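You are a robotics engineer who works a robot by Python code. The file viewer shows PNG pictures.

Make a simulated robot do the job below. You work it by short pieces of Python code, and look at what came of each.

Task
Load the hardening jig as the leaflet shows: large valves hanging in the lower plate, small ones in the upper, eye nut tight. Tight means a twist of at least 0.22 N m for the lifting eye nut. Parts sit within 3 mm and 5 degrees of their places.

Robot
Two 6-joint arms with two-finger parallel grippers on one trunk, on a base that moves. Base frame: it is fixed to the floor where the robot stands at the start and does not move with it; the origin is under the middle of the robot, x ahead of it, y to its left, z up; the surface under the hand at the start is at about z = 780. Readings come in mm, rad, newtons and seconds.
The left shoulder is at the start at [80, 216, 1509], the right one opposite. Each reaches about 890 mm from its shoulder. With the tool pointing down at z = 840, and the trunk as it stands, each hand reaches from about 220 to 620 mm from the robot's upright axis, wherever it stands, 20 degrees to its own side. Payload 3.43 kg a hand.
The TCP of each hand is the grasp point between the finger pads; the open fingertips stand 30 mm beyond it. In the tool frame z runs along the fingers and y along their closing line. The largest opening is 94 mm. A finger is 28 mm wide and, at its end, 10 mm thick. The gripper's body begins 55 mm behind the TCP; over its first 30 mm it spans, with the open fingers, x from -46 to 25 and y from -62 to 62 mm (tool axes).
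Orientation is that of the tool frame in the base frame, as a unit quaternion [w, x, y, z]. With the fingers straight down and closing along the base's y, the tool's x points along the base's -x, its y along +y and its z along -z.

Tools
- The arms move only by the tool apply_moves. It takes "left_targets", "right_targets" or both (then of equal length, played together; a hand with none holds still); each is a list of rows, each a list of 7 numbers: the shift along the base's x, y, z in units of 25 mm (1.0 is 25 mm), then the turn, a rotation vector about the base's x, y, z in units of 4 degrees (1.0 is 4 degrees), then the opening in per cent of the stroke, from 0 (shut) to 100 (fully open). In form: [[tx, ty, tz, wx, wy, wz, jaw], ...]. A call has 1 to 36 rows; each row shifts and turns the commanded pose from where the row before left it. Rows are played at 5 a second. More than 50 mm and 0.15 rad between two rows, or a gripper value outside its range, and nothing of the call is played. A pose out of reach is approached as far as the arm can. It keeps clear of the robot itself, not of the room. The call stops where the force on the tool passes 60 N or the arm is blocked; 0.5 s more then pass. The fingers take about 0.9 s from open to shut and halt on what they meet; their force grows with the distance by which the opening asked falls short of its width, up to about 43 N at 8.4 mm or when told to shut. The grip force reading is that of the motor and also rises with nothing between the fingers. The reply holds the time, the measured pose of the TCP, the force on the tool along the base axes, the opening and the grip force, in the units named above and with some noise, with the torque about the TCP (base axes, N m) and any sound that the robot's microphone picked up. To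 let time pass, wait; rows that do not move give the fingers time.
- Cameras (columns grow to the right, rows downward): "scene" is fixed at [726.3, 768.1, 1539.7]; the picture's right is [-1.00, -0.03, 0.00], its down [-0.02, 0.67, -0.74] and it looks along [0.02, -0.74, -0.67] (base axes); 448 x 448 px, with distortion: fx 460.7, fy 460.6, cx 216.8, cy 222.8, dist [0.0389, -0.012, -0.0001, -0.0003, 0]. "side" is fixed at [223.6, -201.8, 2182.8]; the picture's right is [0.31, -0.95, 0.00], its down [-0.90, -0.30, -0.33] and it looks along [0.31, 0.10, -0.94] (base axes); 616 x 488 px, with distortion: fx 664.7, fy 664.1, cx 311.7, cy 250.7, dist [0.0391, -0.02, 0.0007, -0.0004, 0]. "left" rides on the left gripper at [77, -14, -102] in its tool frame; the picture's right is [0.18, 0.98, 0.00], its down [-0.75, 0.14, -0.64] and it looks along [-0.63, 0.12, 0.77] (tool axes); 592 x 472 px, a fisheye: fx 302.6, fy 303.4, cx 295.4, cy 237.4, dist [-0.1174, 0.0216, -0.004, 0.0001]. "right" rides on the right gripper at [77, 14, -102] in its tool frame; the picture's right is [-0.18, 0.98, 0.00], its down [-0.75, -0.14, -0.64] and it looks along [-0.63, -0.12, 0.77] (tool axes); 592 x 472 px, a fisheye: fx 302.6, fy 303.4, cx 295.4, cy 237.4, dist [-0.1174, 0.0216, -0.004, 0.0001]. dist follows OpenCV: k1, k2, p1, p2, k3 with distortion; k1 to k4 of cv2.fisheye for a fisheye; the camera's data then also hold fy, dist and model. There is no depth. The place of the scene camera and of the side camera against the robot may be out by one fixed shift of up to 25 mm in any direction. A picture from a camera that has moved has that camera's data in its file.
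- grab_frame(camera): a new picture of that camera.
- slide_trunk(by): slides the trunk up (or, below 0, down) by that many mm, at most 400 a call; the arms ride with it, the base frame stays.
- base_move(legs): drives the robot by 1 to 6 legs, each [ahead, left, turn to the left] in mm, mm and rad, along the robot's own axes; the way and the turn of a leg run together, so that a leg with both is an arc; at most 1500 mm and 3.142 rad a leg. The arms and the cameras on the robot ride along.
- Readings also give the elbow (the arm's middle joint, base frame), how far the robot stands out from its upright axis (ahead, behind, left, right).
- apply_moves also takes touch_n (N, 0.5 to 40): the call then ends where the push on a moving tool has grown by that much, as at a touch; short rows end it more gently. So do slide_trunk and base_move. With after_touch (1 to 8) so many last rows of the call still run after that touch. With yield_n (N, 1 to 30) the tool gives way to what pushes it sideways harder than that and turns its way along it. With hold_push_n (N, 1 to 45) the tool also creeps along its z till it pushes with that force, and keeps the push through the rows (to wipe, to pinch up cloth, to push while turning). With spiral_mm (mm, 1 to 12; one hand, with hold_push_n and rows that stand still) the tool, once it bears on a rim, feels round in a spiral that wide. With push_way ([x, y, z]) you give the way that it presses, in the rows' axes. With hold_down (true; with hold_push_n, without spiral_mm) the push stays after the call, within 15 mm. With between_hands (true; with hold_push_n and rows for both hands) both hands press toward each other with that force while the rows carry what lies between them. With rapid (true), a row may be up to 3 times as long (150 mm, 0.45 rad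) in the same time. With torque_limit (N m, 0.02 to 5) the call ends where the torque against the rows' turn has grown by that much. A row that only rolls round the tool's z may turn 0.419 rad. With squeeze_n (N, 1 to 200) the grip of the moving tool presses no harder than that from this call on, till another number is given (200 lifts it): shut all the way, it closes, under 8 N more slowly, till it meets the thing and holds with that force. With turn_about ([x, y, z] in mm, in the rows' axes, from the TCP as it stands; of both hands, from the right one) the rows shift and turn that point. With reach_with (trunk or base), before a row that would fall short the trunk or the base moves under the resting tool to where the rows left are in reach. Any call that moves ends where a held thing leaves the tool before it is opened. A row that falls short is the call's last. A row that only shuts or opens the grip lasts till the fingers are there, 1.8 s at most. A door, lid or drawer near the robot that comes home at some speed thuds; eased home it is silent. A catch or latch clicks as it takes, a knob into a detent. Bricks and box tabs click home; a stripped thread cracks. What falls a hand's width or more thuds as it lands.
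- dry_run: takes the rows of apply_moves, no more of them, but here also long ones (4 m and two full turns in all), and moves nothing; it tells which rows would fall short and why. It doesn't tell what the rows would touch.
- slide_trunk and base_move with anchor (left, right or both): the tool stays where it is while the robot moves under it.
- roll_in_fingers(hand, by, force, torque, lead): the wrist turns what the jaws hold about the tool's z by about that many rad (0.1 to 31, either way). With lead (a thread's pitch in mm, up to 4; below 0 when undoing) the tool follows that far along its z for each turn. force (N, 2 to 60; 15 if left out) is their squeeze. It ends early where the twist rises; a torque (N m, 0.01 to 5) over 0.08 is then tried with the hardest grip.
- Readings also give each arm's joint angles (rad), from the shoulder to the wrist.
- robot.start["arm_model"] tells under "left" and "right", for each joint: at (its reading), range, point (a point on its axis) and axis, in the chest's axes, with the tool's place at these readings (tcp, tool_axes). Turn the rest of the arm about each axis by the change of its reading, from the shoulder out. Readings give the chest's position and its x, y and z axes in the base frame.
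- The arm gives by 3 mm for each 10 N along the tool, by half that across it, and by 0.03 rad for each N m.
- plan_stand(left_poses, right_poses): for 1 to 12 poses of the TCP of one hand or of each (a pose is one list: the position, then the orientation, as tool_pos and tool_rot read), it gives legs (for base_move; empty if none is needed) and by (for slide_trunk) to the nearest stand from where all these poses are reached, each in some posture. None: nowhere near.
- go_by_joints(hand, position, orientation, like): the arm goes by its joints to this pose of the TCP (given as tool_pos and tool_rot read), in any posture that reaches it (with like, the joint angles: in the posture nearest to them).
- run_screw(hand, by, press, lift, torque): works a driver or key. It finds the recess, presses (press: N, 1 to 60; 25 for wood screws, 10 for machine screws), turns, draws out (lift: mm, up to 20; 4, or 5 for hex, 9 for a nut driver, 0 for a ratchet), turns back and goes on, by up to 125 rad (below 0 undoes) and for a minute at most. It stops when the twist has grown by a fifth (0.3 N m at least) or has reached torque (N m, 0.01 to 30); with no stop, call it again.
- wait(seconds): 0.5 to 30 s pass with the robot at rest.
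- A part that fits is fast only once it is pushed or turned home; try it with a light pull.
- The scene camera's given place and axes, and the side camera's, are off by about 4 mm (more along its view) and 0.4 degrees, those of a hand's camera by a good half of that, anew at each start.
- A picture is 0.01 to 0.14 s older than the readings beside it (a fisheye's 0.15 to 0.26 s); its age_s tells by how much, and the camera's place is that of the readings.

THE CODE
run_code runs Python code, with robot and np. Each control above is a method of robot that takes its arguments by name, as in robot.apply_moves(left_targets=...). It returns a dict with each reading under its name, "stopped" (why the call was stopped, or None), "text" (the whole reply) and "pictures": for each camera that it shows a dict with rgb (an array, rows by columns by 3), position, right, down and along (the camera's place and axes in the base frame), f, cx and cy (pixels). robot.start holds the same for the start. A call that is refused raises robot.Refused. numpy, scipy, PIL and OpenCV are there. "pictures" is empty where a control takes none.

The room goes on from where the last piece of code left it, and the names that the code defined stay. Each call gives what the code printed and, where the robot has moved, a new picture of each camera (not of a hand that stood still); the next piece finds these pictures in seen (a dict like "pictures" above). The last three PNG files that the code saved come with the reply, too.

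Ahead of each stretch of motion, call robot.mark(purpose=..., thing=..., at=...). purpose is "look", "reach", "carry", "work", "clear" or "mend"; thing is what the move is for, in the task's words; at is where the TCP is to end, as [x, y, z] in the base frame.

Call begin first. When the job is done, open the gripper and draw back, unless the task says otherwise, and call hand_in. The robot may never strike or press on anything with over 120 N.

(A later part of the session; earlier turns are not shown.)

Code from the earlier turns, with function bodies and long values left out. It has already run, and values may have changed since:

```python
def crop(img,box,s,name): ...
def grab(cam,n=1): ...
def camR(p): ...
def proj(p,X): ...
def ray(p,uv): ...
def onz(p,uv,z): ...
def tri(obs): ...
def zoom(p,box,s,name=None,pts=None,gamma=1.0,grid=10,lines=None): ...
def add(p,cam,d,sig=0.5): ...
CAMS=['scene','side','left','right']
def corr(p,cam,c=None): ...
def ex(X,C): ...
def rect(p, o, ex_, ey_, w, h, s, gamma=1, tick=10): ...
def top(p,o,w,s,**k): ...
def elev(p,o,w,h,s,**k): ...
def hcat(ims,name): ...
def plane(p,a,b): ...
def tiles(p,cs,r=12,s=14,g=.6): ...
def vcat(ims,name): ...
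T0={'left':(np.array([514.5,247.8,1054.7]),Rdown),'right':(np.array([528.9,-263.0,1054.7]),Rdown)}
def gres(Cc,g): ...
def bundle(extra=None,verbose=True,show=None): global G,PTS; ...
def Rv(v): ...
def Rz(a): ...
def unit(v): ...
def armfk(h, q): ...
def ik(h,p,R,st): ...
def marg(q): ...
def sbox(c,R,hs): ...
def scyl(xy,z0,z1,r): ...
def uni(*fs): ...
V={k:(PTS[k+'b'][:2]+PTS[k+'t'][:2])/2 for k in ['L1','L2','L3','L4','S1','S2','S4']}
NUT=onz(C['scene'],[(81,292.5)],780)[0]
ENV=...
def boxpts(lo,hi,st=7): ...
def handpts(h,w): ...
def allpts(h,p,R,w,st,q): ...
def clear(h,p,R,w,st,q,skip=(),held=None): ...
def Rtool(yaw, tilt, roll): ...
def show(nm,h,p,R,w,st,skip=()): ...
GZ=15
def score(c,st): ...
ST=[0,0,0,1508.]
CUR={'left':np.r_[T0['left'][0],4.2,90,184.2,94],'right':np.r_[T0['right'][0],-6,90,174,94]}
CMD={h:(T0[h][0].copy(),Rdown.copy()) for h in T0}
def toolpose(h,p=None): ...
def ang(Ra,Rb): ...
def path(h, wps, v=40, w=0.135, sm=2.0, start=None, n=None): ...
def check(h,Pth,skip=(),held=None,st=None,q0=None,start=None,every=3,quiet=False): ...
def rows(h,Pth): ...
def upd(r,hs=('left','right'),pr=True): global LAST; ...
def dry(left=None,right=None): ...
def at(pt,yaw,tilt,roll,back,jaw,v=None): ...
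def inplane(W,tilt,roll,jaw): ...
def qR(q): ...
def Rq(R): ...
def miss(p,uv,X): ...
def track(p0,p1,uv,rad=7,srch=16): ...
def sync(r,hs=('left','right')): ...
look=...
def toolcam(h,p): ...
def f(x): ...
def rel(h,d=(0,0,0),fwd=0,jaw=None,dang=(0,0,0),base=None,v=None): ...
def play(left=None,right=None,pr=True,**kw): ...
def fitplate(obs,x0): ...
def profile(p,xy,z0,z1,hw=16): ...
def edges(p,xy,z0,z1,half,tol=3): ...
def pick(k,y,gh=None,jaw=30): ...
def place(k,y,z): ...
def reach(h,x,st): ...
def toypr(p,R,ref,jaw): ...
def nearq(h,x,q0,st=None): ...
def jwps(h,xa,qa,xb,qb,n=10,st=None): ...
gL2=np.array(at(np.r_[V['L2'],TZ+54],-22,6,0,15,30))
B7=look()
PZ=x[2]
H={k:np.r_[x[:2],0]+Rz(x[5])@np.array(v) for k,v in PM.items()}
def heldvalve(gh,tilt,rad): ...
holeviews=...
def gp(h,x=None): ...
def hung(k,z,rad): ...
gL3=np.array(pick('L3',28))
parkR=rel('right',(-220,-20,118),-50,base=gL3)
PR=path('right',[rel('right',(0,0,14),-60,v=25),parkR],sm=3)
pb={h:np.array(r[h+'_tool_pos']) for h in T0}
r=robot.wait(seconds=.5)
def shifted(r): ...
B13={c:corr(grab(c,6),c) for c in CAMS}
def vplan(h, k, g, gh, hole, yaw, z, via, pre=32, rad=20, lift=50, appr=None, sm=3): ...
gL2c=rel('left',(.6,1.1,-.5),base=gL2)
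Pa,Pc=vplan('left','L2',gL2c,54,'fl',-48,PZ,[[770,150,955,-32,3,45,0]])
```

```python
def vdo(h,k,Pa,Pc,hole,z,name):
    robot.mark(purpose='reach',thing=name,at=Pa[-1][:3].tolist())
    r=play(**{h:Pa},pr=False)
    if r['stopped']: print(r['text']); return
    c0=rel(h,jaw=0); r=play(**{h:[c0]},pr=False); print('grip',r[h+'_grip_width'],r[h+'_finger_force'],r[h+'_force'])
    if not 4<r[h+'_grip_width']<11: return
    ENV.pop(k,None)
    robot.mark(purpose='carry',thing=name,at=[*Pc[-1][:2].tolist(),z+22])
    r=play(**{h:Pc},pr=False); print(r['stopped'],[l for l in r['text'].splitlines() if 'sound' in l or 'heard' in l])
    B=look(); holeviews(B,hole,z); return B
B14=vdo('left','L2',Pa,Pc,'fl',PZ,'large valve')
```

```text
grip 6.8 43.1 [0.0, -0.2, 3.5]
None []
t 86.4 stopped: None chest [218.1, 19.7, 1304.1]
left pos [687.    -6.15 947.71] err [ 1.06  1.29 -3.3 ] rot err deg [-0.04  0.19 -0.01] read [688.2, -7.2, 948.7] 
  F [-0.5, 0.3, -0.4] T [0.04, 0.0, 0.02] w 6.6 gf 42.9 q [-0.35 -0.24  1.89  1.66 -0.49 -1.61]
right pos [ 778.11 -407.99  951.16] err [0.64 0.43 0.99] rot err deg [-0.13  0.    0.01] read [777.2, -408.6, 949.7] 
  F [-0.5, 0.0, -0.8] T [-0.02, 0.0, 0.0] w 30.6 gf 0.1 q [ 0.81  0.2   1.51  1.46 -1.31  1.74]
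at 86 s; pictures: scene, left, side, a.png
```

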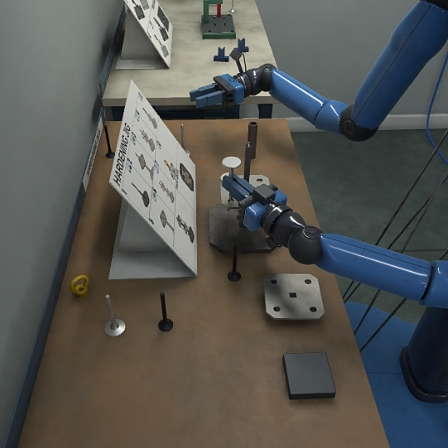

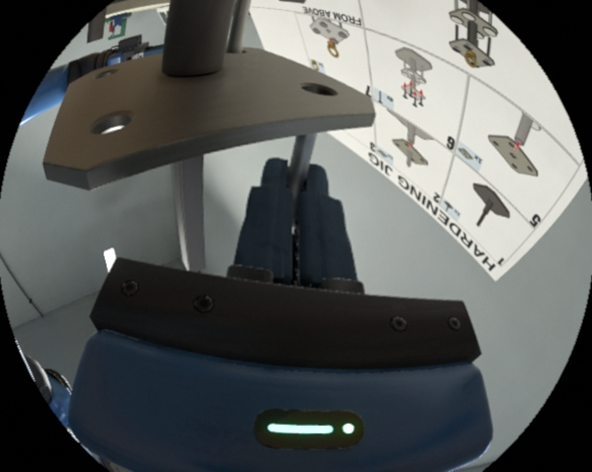

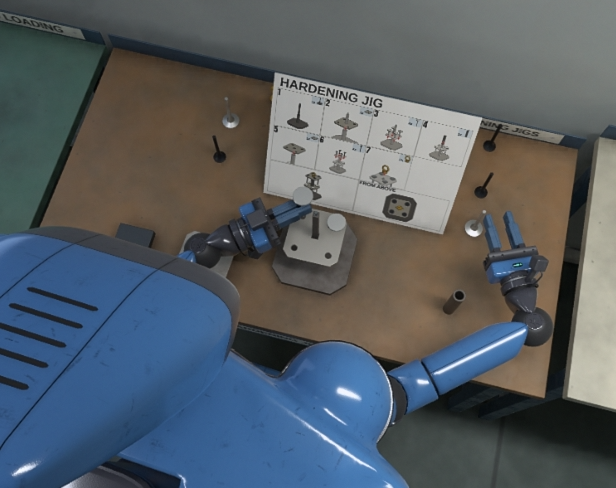

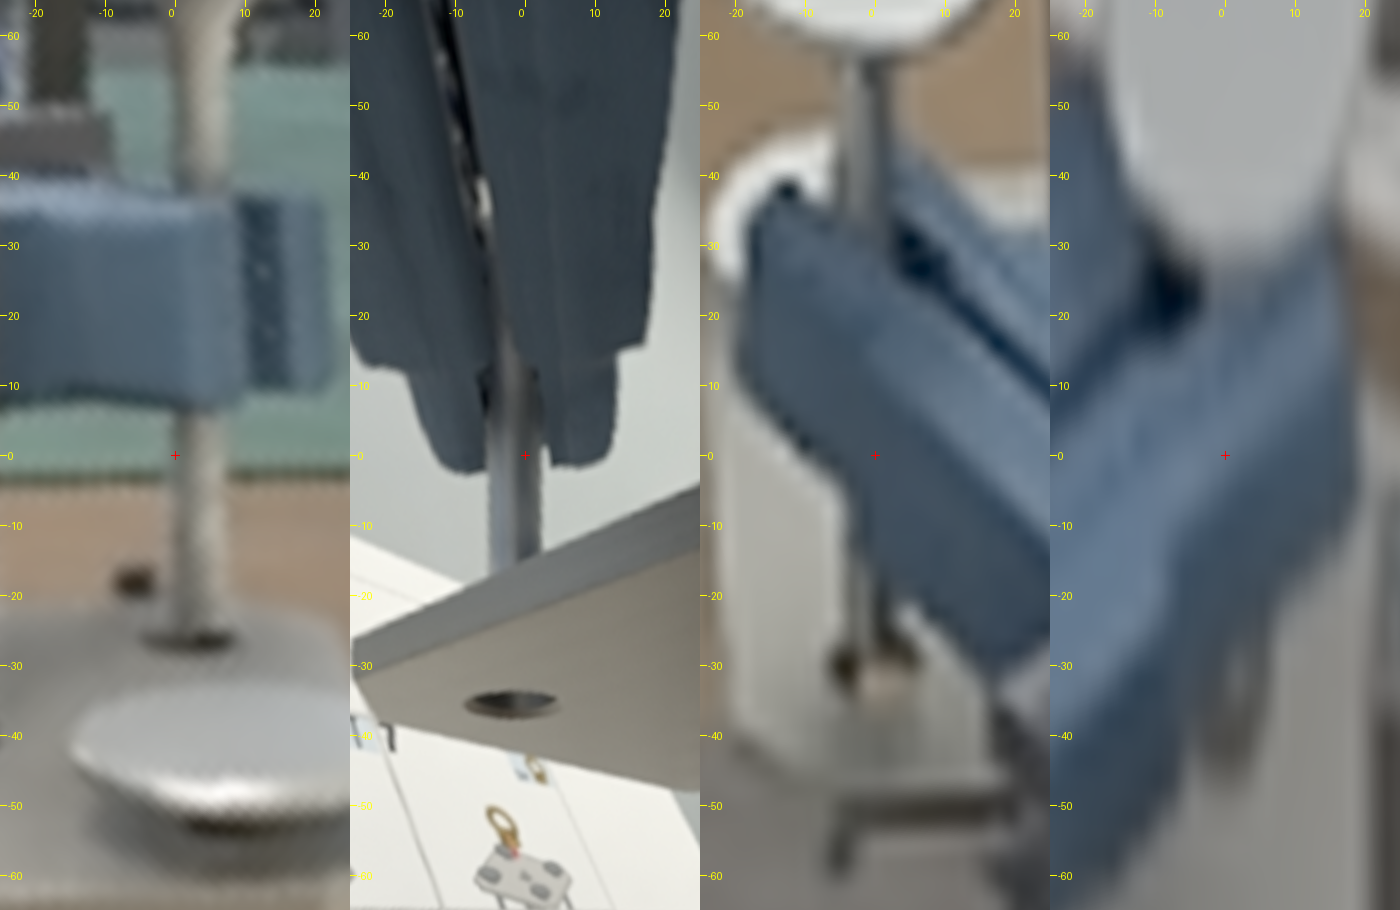

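```python
def stemviews(B,k,z,name='a.png',cams=('right','left','scene')):
    hcat([elev(B[c],H[k]+[0,0,z-35],50,140,7,gamma=.7) for c in cams],name)
def vinsert(h,d,down,hole,z,name,jaw):
    a=rel(h,(d[0],d[1],-1)); b=rel(h,(0,0,-(down-1)),base=a)
    r=play(**{h:np.r_[[a],path(h,[b],v=4.8,sm=0,start=a)]},touch_n=3.5)
    if r['stopped'] or r[h+'_force'][2]>1.3:
        B=look(); stemviews(B,hole,z); return B
    B=look([h]); stemviews(B,hole,z,'b.png',[h]); return B
B15=vinsert('left',(-1,1.5),25,'fl',PZ,'large valve',46)
```

```text
t 88.0 stopped: None chest [218.1, 19.7, 1304.1]
left pos [686.75  -5.37 922.13] err [ 1.8   0.57 -3.88] rot err deg [-0.12  0.23 -0.04] read [686.4, -6.5, 923.5] 
  F [0.6, -0.4, -1.8] T [0.0, 0.06, 0.01] w 6.6 gf 43.6 q [-0.35 -0.24  1.8   1.8  -0.5  -1.77]
  > left joints allow a turn about the tool's z of: [1.222, -4.712]
t 88.5 stopped: None chest [218.1, 19.7, 1304.1]
left pos [686.85  -5.38 922.42] err [ 1.9   0.56 -3.59] rot err deg [-0.1   0.23 -0.02] read [686.5, -6.5, 923.8] 
  F [-0.1, 0.4, -0.6] T [0.01, 0.01, 0.03] w 6.6 gf 43.0 q [-0.35 -0.24  1.8   1.8  -0.5  -1.77]
at 88 s; pictures: scene, left, side, b.png
```

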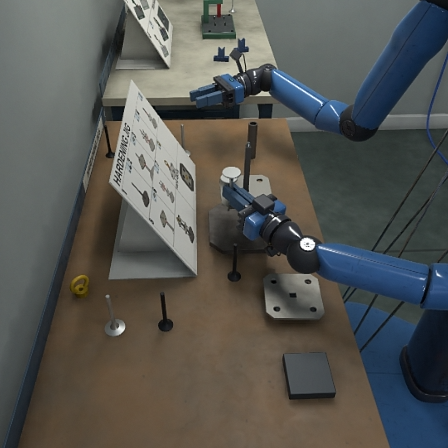

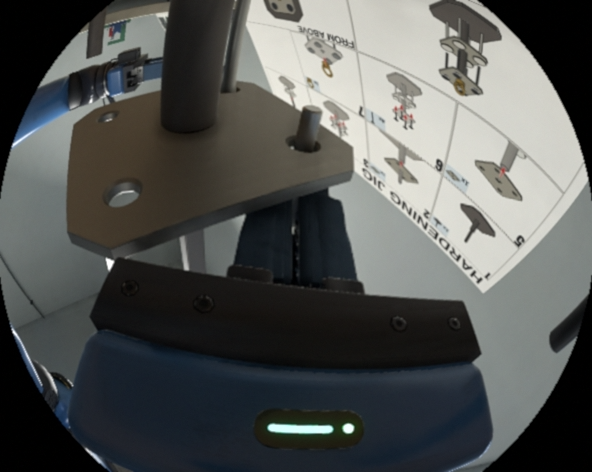

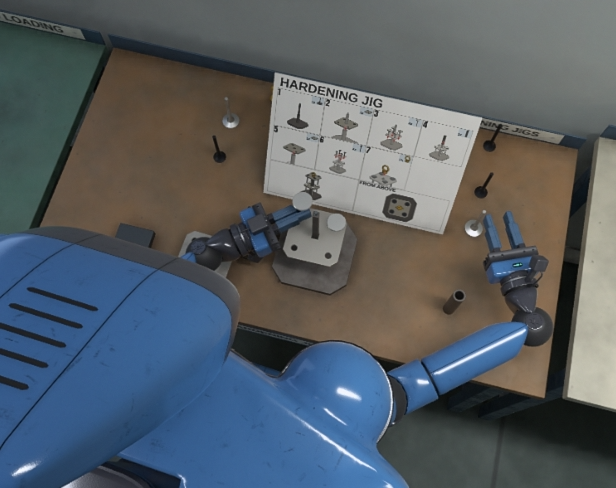

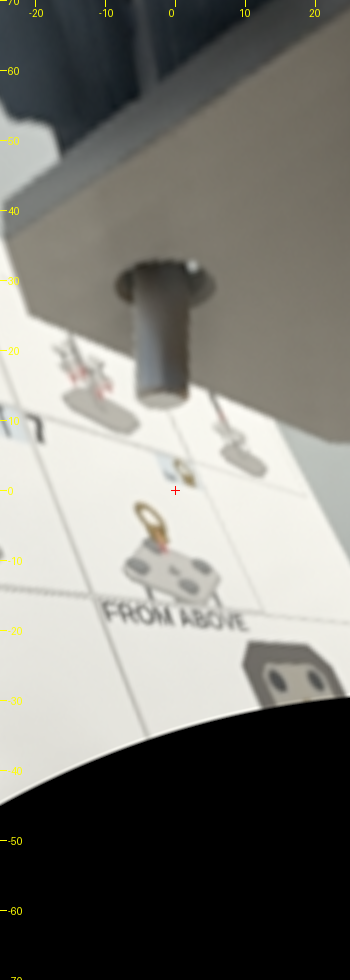

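```python
def vopen(h,hole,z,name,jaw):
    robot.mark(purpose='clear',thing=name,at=CUR[h][:3].tolist())
    r=play(**{h:[rel(h,jaw=jaw)]},pr=False); print([l for l in r['text'].splitlines() if not l.startswith(('left','right','clock','trunk','robot x','stands','chest'))])
    robot.wait(seconds=.5); B=look(); stemviews(B,hole,z); return B
B16=vopen('left','fl',PZ,'large valve',47)
```

```text
[]
t 90.6 stopped: None chest [218.0, 19.7, 1304.1]
left pos [685.96  -5.98 922.24] err [ 1.01 -0.04 -3.77] rot err deg [-0.06  0.33  0.02] read [687.0, -5.8, 923.5] 
  F [-0.3, -0.1, -0.3] T [-0.01, 0.0, 0.01] w 46.7 gf 0.1 q [-0.35 -0.24  1.8   1.8  -0.5  -1.77]
right pos [ 778.02 -407.99  951.26] err [0.54 0.43 1.09] rot err deg [-0.14  0.    0.01] read [777.1, -408.6, 949.8] 
  F [0.0, 0.3, -0.1] T [-0.01, 0.0, 0.01] w 30.6 gf 0.1 q [ 0.81  0.2   1.51  1.46 -1.31  1.74]
at 91 s; pictures: scene, left, side, a.png
```

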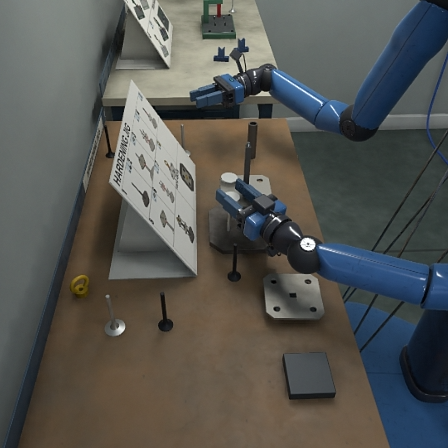

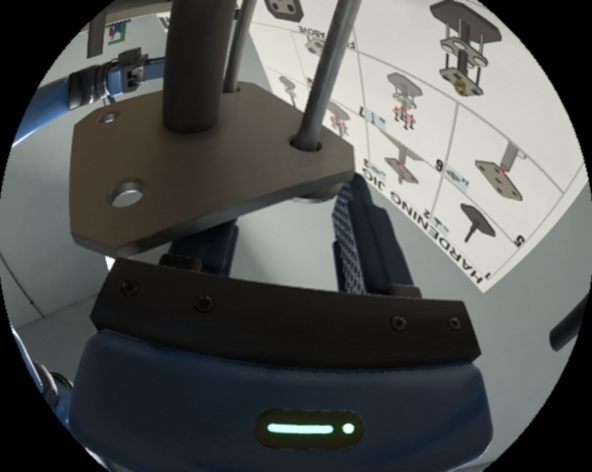

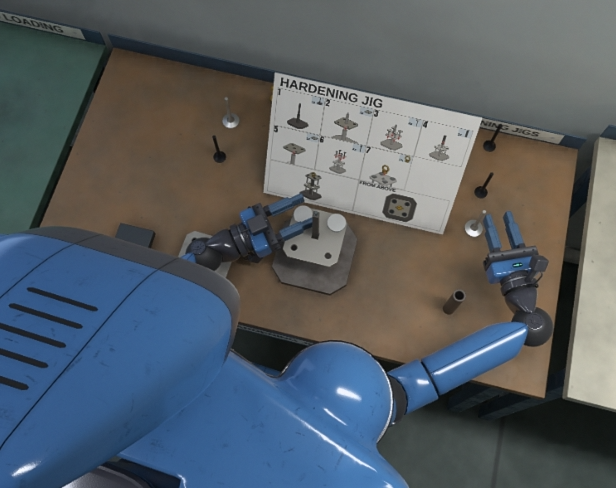

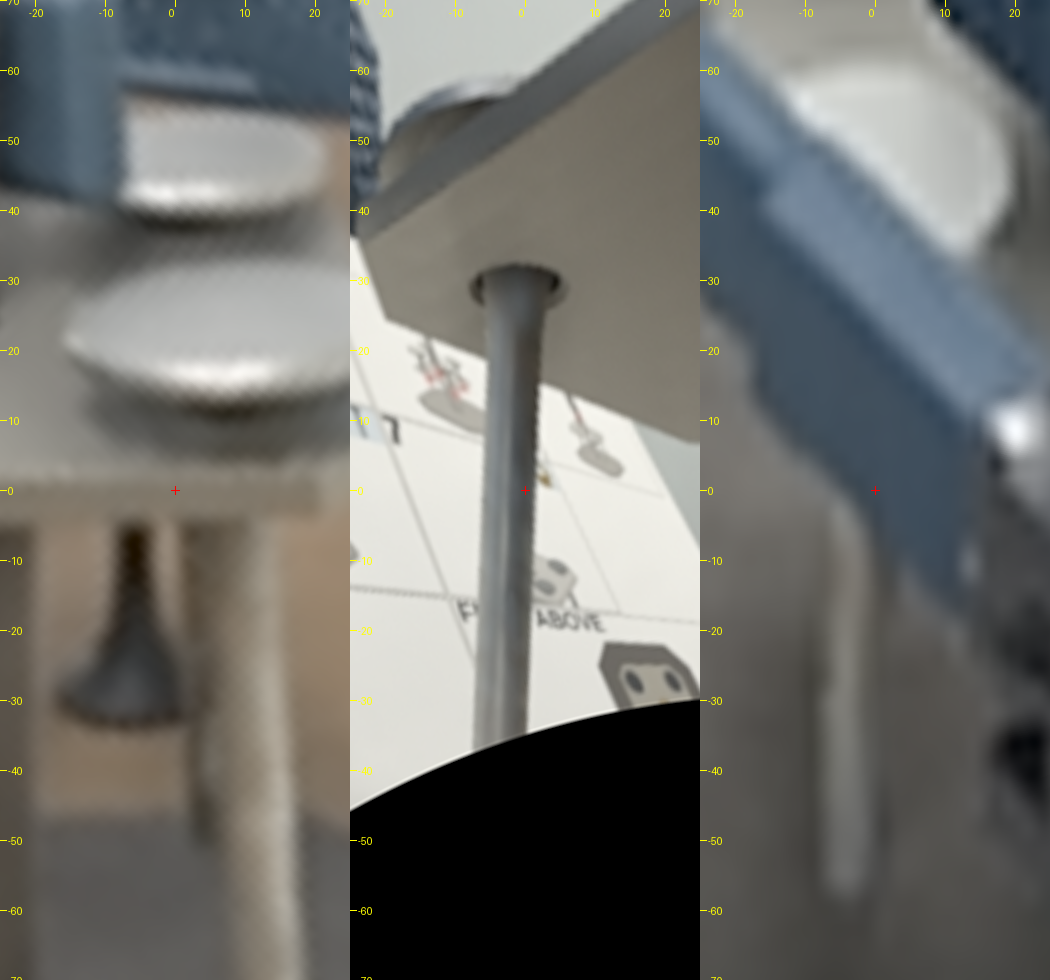

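```python
hcat([elev(B[c],H['fr']+[0,0,PZ-35],40,140,6,gamma=.7) for c,B in(('right',B13),('right',B14),('right',B16),('left',B14),('left',B15),('left',B16))],'a.png')
```

```text
at 91 s; pictures: a.png
```

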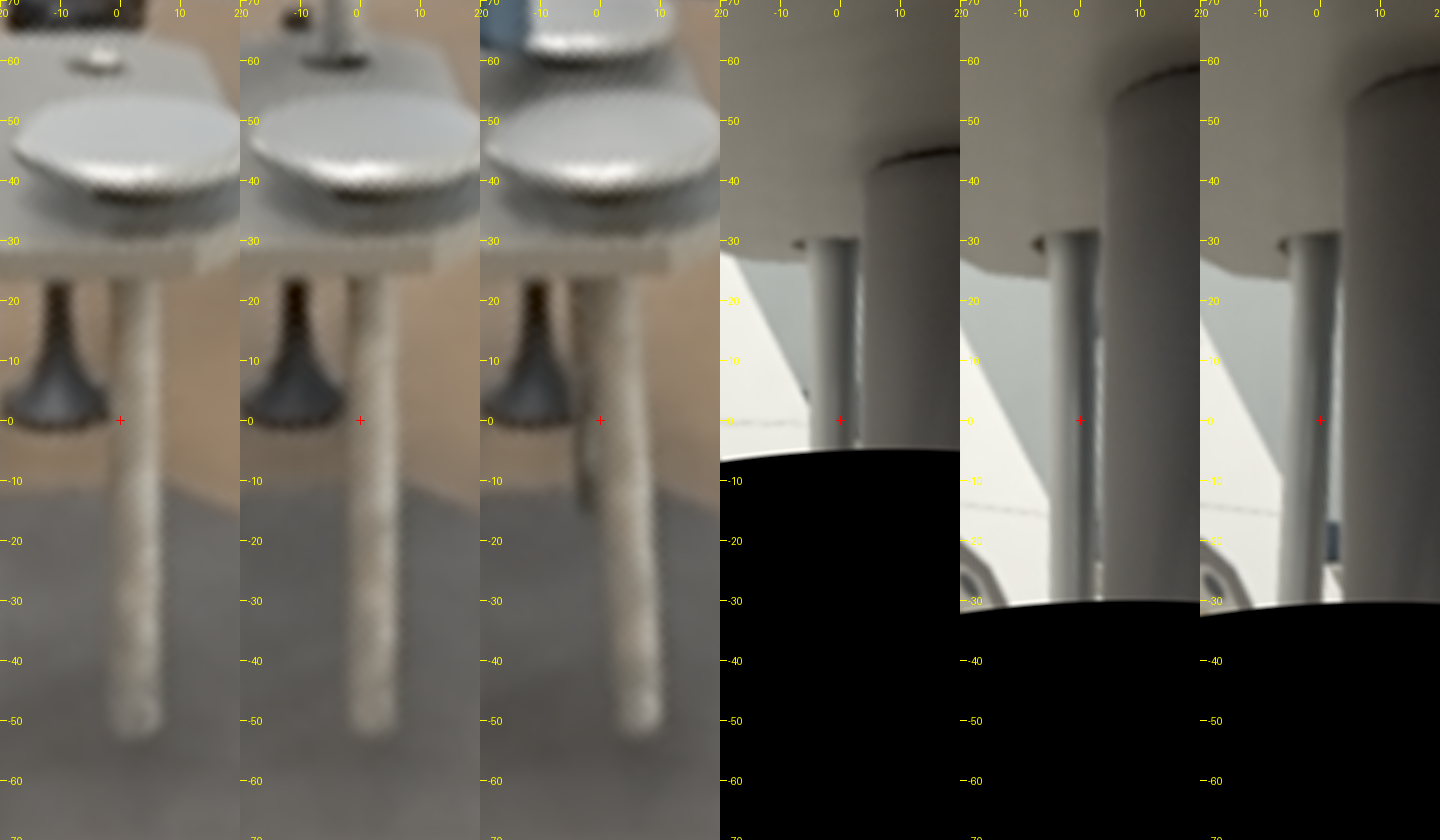

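```python
ENV['v_fl']=hung('fl',PZ,19.5)
def replate(B,ks=('nl','nr')):
    ref={'side':dict(nl=(293.9,247.25),nr=(327.9,255)),'scene':dict(nr=(258.9,179.9),nl=(262.9,199.1))}
    for k in ks:
        for c in ref:
            uv,sc=track(B7[c],B[c],ref[c][k],4,3); print(k,c,round(sc,2),onz(B[c],[uv],PZ)[0]-onz(B[c],[ref[c][k]],PZ)[0])
replate(B16)
gL1=np.array(pick('L1',-42))
Pa,Pc=vplan('left','L1',gL1,48,'nl',-62,PZ,[[850,262,950,-45,3,25,0]],appr=[rel('left',(0,0,32),-55,v=25),[770,170,965,-44,0,75,30],rel('left',(0,0,105),-50,dang=(0,0,10),base=gL1)],lift=80)
```

```text
nl side 0.99 [0.15 0.92 0.  ]
nl scene 0.34 [ -0.95 -10.66  -0.  ]
nr side 1.0 [-0.67  0.64  0.  ]
nr scene 0.99 [-0.9   0.75  0.  ]
left 33 rows; joint margin 0.58 max dq 0.17 closest [(5, 'B', 'body', 0), (6, 'v_fl', 'fing', 0), (7, 'table', 'box', 32), (9, 'post', 'fing', 0), (11, 'L1', 'fing', 30)]
0 [909 250 861 -42   4   0   0] [ 0.31  0.43  0.89  1.63 -1.05  1.32]
6 [847 255 948 -45   3  27   0] [ 0.38  0.22  1.46  1.47 -1.18  1.24]
12 [771 187 956 -50   1  72   0] [ 0.31  0.    1.73  1.49 -1.19  0.51]
18 [696 117 961 -55  -1 116   0] [ 0.17 -0.2   1.93  1.52 -1.14 -0.28]
24 [621  46 967 -60  -3 160   0] [-0.06 -0.37  2.07  1.56 -0.99 -1.12]
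30 [617 -11 958 -62  -4 180   0] [-0.3  -0.34  2.01  1.58 -0.78 -1.51]
left 31 rows; joint margin 0.49 max dq 0.23 closest [(7, 'B', 'held', 30), (20, 'S1', 'body', 0), (20, 'table', 'held', 0), (23, 'post', 'held', 30), (38, 'jig', 'held', 30)]
down [(6, 'B', 'fing'), (14, 'A', 'cam'), (16, 'v_fl', 'fing'), (24, 'post', 'fing'), (26, 'jig', 'fing')]
at 91 s; pictures: none, as the robot has not moved
```

```python
H['nl']+=[.15,.9,0]; H['nr']+=[-.75,.7,0]
Pa,Pc=vplan('left','L1',gL1,48,'nl',-62,PZ+1.5,[[850,262,950,-45,3,25,0]],appr=[rel('left',(0,0,32),-55,v=25),[770,170,965,-44,0,75,30],rel('left',(0,0,105),-50,dang=(0,0,10),base=gL1)],lift=80)
B17=vdo('left','L1',Pa,Pc,'nl',PZ,'large valve')
```

```text
left 33 rows; joint margin 0.58 max dq 0.17 closest [(5, 'B', 'body', 0), (6, 'v_fl', 'fing', 0), (7, 'table', 'box', 32), (9, 'post', 'fing', 0), (11, 'L1', 'fing', 30)]
0 [909 250 861 -42   4   0   0] [ 0.31  0.43  0.89  1.63 -1.05  1.32]
6 [847 255 948 -45   3  27   0] [ 0.38  0.22  1.46  1.47 -1.18  1.24]
12 [771 188 956 -50   1  72   0] [ 0.31  0.01  1.74  1.49 -1.19  0.51]
18 [696 117 962 -55  -1 116   0] [ 0.17 -0.2   1.93  1.52 -1.14 -0.28]
24 [621  46 968 -60  -3 160   0] [-0.06 -0.37  2.07  1.56 -1.   -1.12]
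30 [617 -10 959 -62  -4 180   0] [-0.29 -0.34  2.01  1.57 -0.79 -1.5 ]
left 31 rows; joint margin 0.48 max dq 0.23 closest [(9, 'B', 'held', 29), (20, 'S1', 'body', 0), (20, 'table', 'held', 0), (24, 'post', 'held', 30), (39, 'jig', 'held', 30)]
down [(8, 'B', 'fing'), (13, 'A', 'cam'), (16, 'v_fl', 'fing'), (25, 'post', 'fing'), (28, 'jig', 'fing')]
grip 6.6 42.9 [-1.0, -0.4, -0.1]
None []
t 105.8 stopped: None chest [218.1, 19.7, 1304.1]
left pos [618.08 -10.94 956.65] err [ 0.79 -0.57 -2.39] rot err deg [ 0.    0.15 -0.18] read [619.0, -11.0, 956.9] 
  F [-0.5, 0.1, -1.9] T [0.0, 0.01, -0.03] w 6.6 gf 43.5 q [-0.29 -0.34  2.01  1.57 -0.8  -1.5 ]
right pos [ 778.02 -407.99  951.16] err [0.54 0.43 0.99] rot err deg [-0.13  0.    0.01] read [777.1, -408.6, 949.8] 
  F [1.0, -0.6, 0.2] T [0.02, 0.0, -0.01] w 30.6 gf 0.0 q [ 0.81  0.2   1.51  1.46 -1.31  1.74]
at 106 s; pictures: scene, left, side, a.png
```

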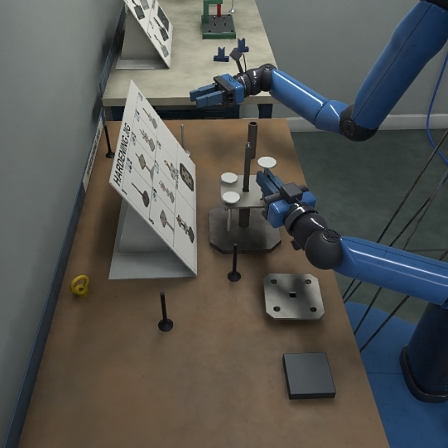

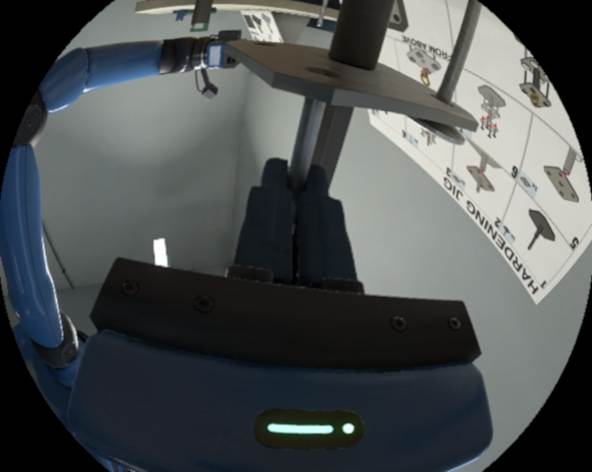

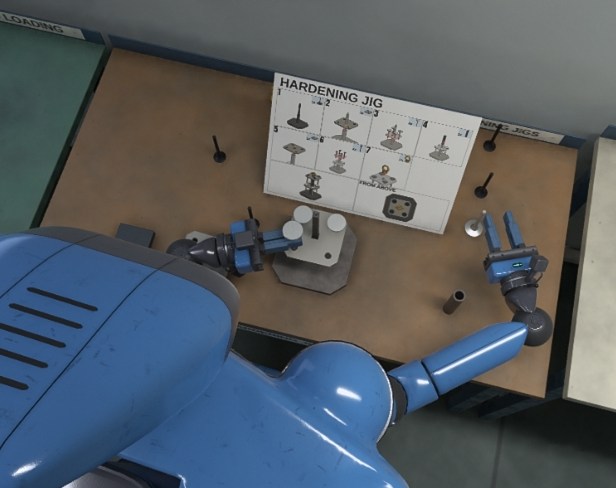

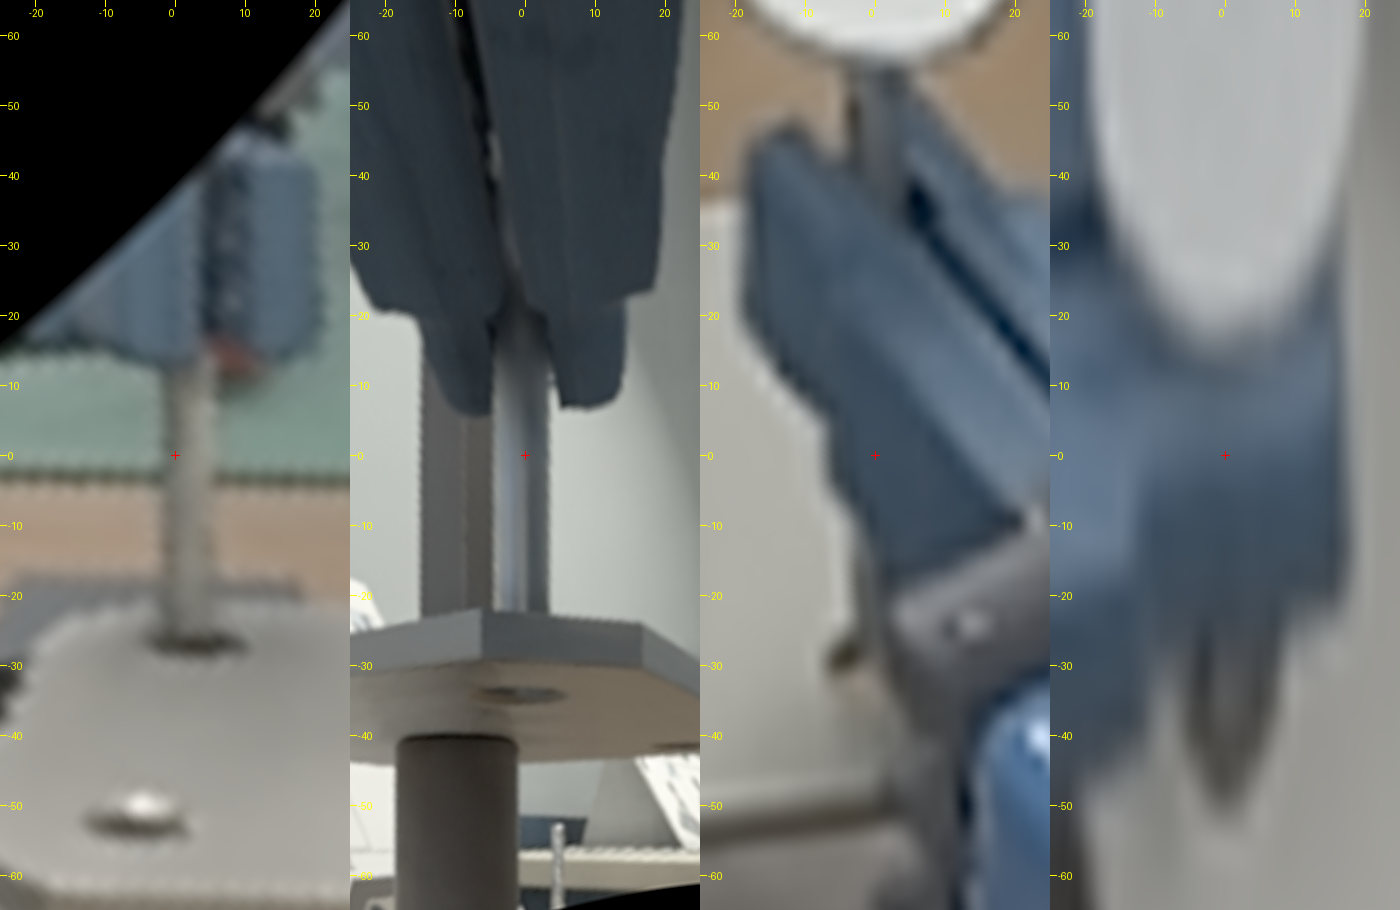

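```python
B18=vinsert('left',(.7,0),36,'nl',PZ,'large valve',46)
```

```text
t 108.1 stopped: None chest [218.2, 19.7, 1304.1]
left pos [619.32 -10.53 919.46] err [ 1.32 -0.16 -3.58] rot err deg [ 0.05  0.27 -0.2 ] read [618.5, -10.5, 919.5] 
  F [-0.3, 0.6, -0.1] T [0.01, 0.02, 0.0] w 6.4 gf 42.8 q [-0.29 -0.33  1.89  1.68 -0.81 -1.65]
  > left joints allow a turn about the tool's z of: [1.222, -4.538]
t 108.6 stopped: None chest [218.1, 19.7, 1304.1]
left pos [619.22 -10.56 919.44] err [ 1.22 -0.19 -3.6 ] rot err deg [ 0.07  0.27 -0.2 ] read [618.4, -10.6, 919.5] 
  F [-0.1, 0.6, -0.7] T [-0.03, 0.03, -0.03] w 6.4 gf 43.2 q [-0.29 -0.33  1.89  1.68 -0.81 -1.65]
at 109 s; pictures: scene, left, side, b.png
```

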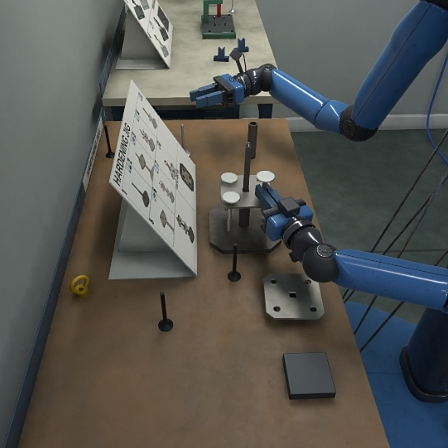

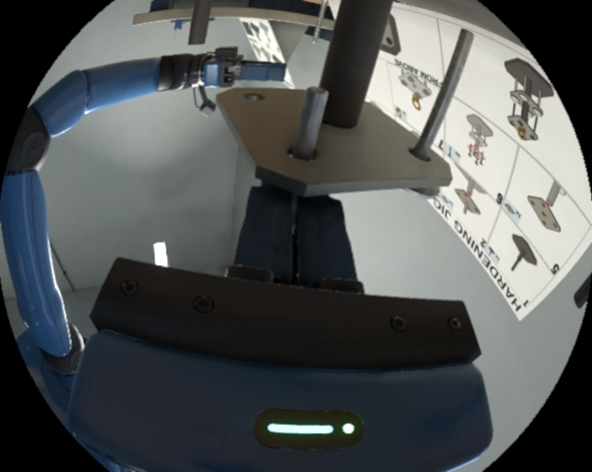

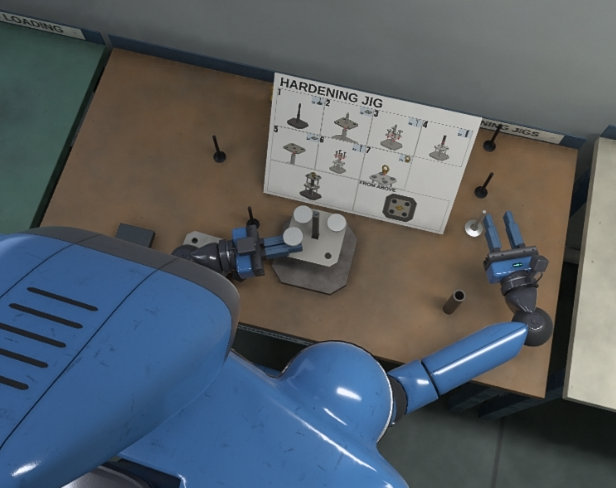

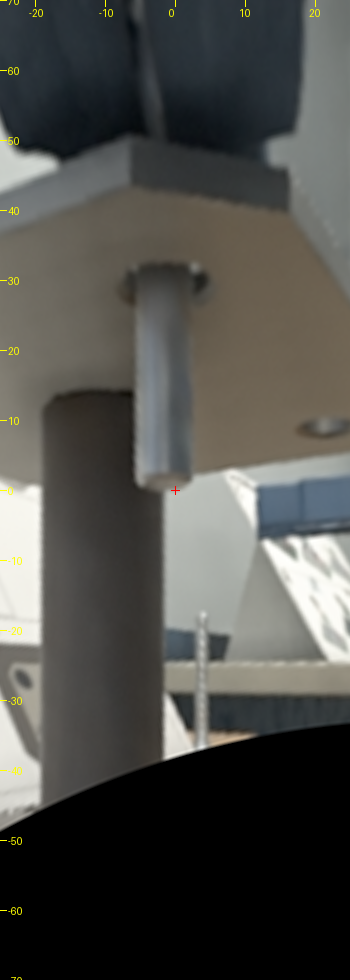

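```python
B19=vopen('left','nl',PZ,'large valve',47)
ENV['v_nl']=hung('nl',PZ,19.5)
replate(B19,('nr',))
def allstems(B,z,ks,cams,name='b.png',s=5):
    hcat([elev(B[c],H[k]+[0,0,z-40],32,130,s,gamma=.7) for k in ks for c in cams],name)
allstems(B19,PZ,('fl','fr','nl'),('left','right','scene'))
Pa,Pc=vplan('right','L3',gL3,48,'nr',62,PZ+1.5,[[790,-375,985,32,3,-15,0]],appr=[rel('right',(0,0,60),-50,base=gL3)],lift=90)
```

```text
[]
t 110.8 stopped: None chest [218.0, 19.7, 1304.1]
left pos [619.61 -10.39 919.87] err [ 1.61 -0.02 -3.16] rot err deg [0.02 0.2  0.38] read [618.4, -11.0, 919.7] 
  F [0.3, 0.0, -0.5] T [0.0, 0.02, 0.02] w 46.6 gf 0.1 q [-0.29 -0.34  1.89  1.68 -0.79 -1.65]
right pos [ 778.02 -407.99  951.26] err [0.54 0.43 1.09] rot err deg [-0.14  0.    0.01] read [777.1, -408.6, 949.8] 
  F [-0.8, -0.7, -0.1] T [0.0, 0.0, 0.01] w 30.6 gf 0.0 q [ 0.81  0.2   1.51  1.46 -1.31  1.74]
nr side 1.0 [-0.54  0.26  0.  ]
nr scene 0.99 [-0.47 -0.02  0.  ]
right 9 rows; joint margin 0.7 max dq 0.12 closest [(7, 'table', 'box', 8), (11, 'L3', 'fing', 6), (25, 'tube', 'fore', 8), (34, 'leaf', 'fing', 8), (62, 'S3', 'fing', 8)]
0 [ 822 -386  863   28    4    0    0] [ 0.7   0.29  1.11  1.57 -1.18  1.41]
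6 [ 778 -361  984   34    3  -25    0] [ 0.74  0.18  1.63  1.47 -1.35  1.39]
12 [ 726 -295  980   42    1  -70    0] [ 0.72  0.03  1.78  1.53 -1.46  0.59]
18 [ 673 -230  976   51   -1 -115    0] [ 0.68 -0.12  1.9   1.59 -1.56 -0.22]
24 [ 621 -165  972   59   -3 -160    0] [ 0.6  -0.26  2.    1.64 -1.62 -1.05]
30 [ 622 -109  959   62   -4 -180    0] [ 0.4  -0.31  1.98  1.63 -1.47 -1.47]
right 31 rows; joint margin 0.38 max dq 0.18 closest [(9, 'B', 'held', 29), (22, 'table', 'held', 0), (24, 'post', 'held', 30), (26, 'tube', 'fore', 0), (38, 'jig', 'held', 30)]
down [(8, 'B', 'fing'), (17, 'v_fr', 'fing'), (26, 'v_nl', 'fing'), (27, 'post', 'fing'), (28, 'table', 'cam')]
at 111 s; pictures: scene, left, side, a.png, b.png
```

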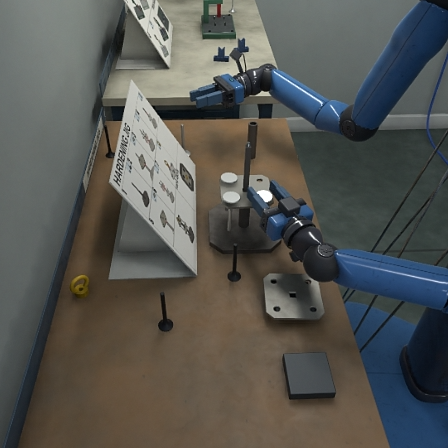

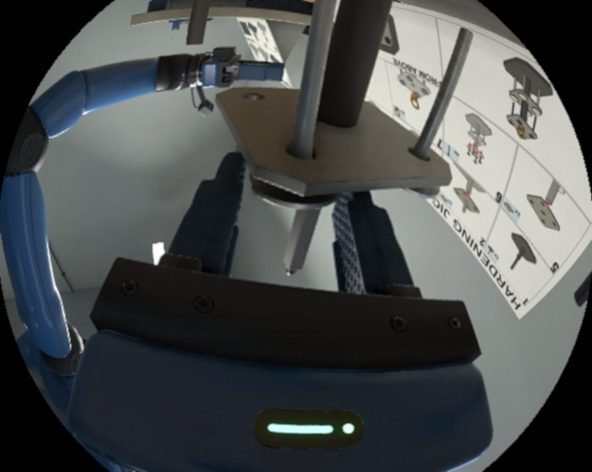

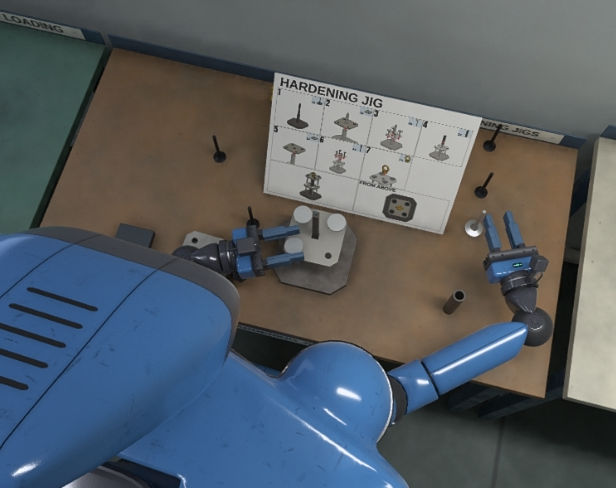

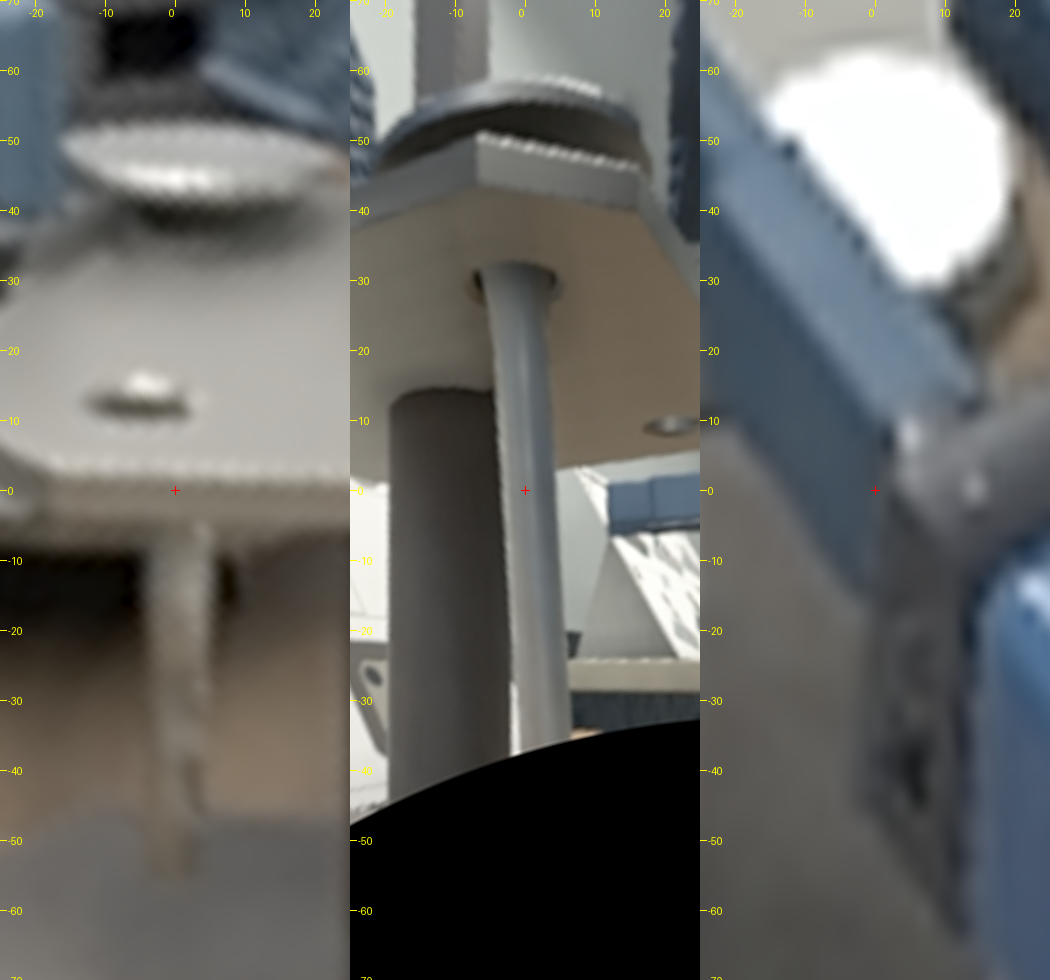

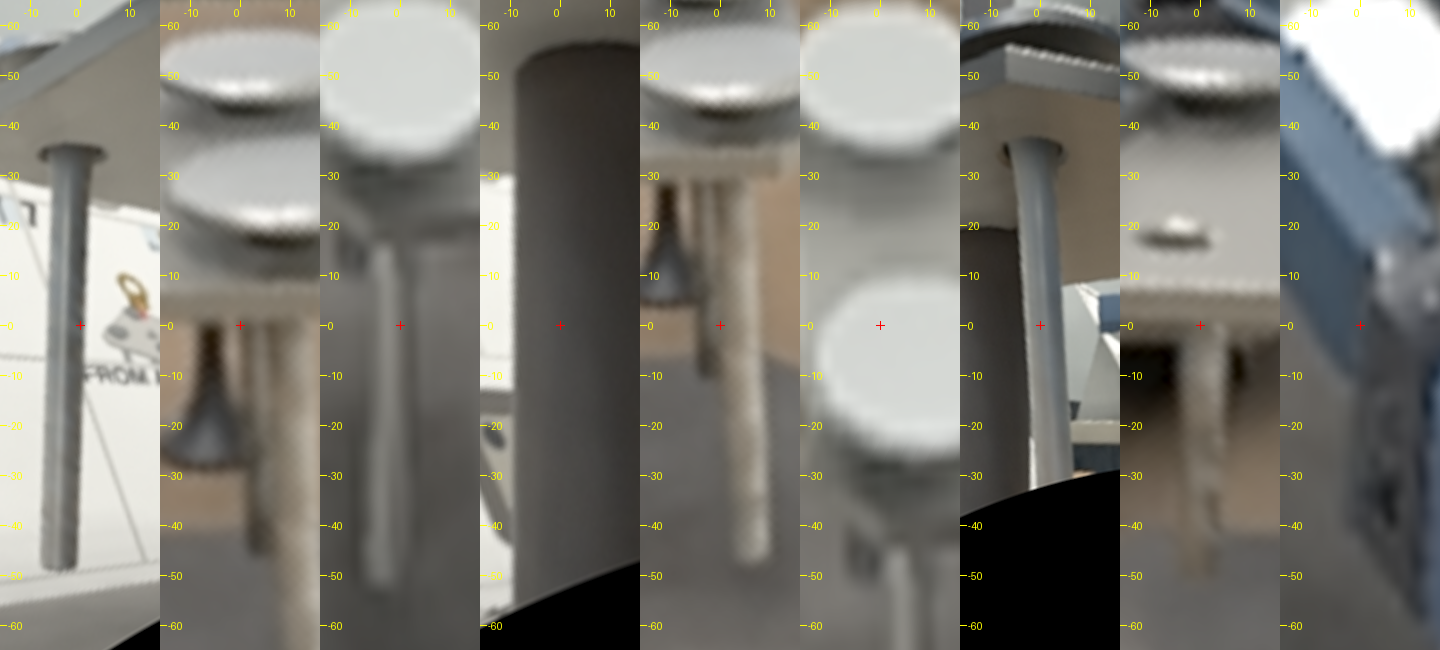

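```python
H['nr']=np.array([630.13-.5,-96.24+.15,0])
Pa,Pc=vplan('right','L3',gL3,48,'nr',62,PZ+1.5,[[790,-375,985,32,3,-15,0]],appr=[rel('right',(0,0,60),-50,base=gL3)],lift=90)
PL=path('left',[rel('left',(0,0,16),-55)],v=16,n=len(Pa)); check('left',PL,quiet=True)
def vdo(h,k,Pa,Pc,hole,z,name,other=None):
    robot.mark(purpose='reach',thing=name,at=Pa[-1][:3].tolist())
    kw={h:Pa}
    if other is not None: kw['left' if h=='right' else 'right']=other
    r=play(**kw,pr=False)
    if r['stopped']: print(r['text']); return
    c0=rel(h,jaw=0); r=play(**{h:[c0]},pr=False); print('grip',r[h+'_grip_width'],r[h+'_finger_force'],r[h+'_force'])
    if not 4<r[h+'_grip_width']<11: return
    ENV.pop(k,None)
    robot.mark(purpose='carry',thing=name,at=[*Pc[-1][:2].tolist(),z+22])
    r=play(**{h:Pc},pr=False); print(r['stopped'],[l for l in r['text'].splitlines() if 'sound' in l or 'heard' in l])
    B=look(); holeviews(B,hole,z); return B
B20=vdo('right','L3',Pa,Pc,'nr',PZ,'large valve',other=PL)
```

```text
right 9 rows; joint margin 0.7 max dq 0.12 closest [(7, 'table', 'box', 8), (11, 'L3', 'fing', 6), (25, 'tube', 'fore', 8), (34, 'leaf', 'fing', 8), (62, 'S3', 'fing', 8)]
0 [ 822 -386  863   28    4    0    0] [ 0.7   0.29  1.11  1.57 -1.18  1.41]
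6 [ 778 -361  984   34    3  -25    0] [ 0.74  0.18  1.63  1.47 -1.35  1.39]
12 [ 726 -296  980   42    1  -70    0] [ 0.72  0.03  1.78  1.53 -1.46  0.59]
18 [ 673 -231  976   51   -1 -115    0] [ 0.68 -0.12  1.9   1.59 -1.56 -0.22]
24 [ 621 -166  972   59   -3 -160    0] [ 0.6  -0.26  1.99  1.64 -1.62 -1.05]
30 [ 623 -109  959   62   -4 -180    0] [ 0.4  -0.31  1.98  1.63 -1.47 -1.47]
right 31 rows; joint margin 0.38 max dq 0.18 closest [(9, 'B', 'held', 29), (22, 'table', 'held', 0), (24, 'post', 'held', 30), (26, 'tube', 'fore', 0), (38, 'jig', 'held', 30)]
down [(8, 'B', 'fing'), (17, 'v_fr', 'fing'), (26, 'v_nl', 'fing'), (28, 'post', 'fing'), (28, 'table', 'cam')]
left 9 rows; joint margin 0.57 max dq 0.04 closest [(3, 'v_nl', 'fing', 0), (7, 'A', 'cam', 2), (9, 'B', 'fing', 0), (15, 'v_fl', 'fing', 0), (17, 'rA', 'cam', 4)]
grip 6.7 42.7 [0.7, -0.2, 0.5]
None []
t 121.0 stopped: None chest [218.0, 19.8, 1304.1]
left pos [592.58  37.69 932.19] err [ 0.34 -0.38 -3.01] rot err deg [0.12 0.25 0.31] read [592.4, 37.2, 933.4] 
  F [0.7, 0.3, -0.6] T [0.0, 0.02, 0.0] w 46.6 gf 0.0 q [-0.1  -0.44  2.    1.66 -0.98 -1.62]
right pos [ 621.2  -110.38  955.63] err [-1.41 -1.07 -3.4 ] rot err deg [0.03 0.21 0.22] read [621.5, -110.5, 958.5] 
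  F [-0.3, 0.1, -1.0] T [-0.01, 0.0, 0.03] w 6.7 gf 43.3 q [ 0.4  -0.3   1.99  1.63 -1.48 -1.46]
at 121 s; pictures: scene, right, left, side, a.png
```

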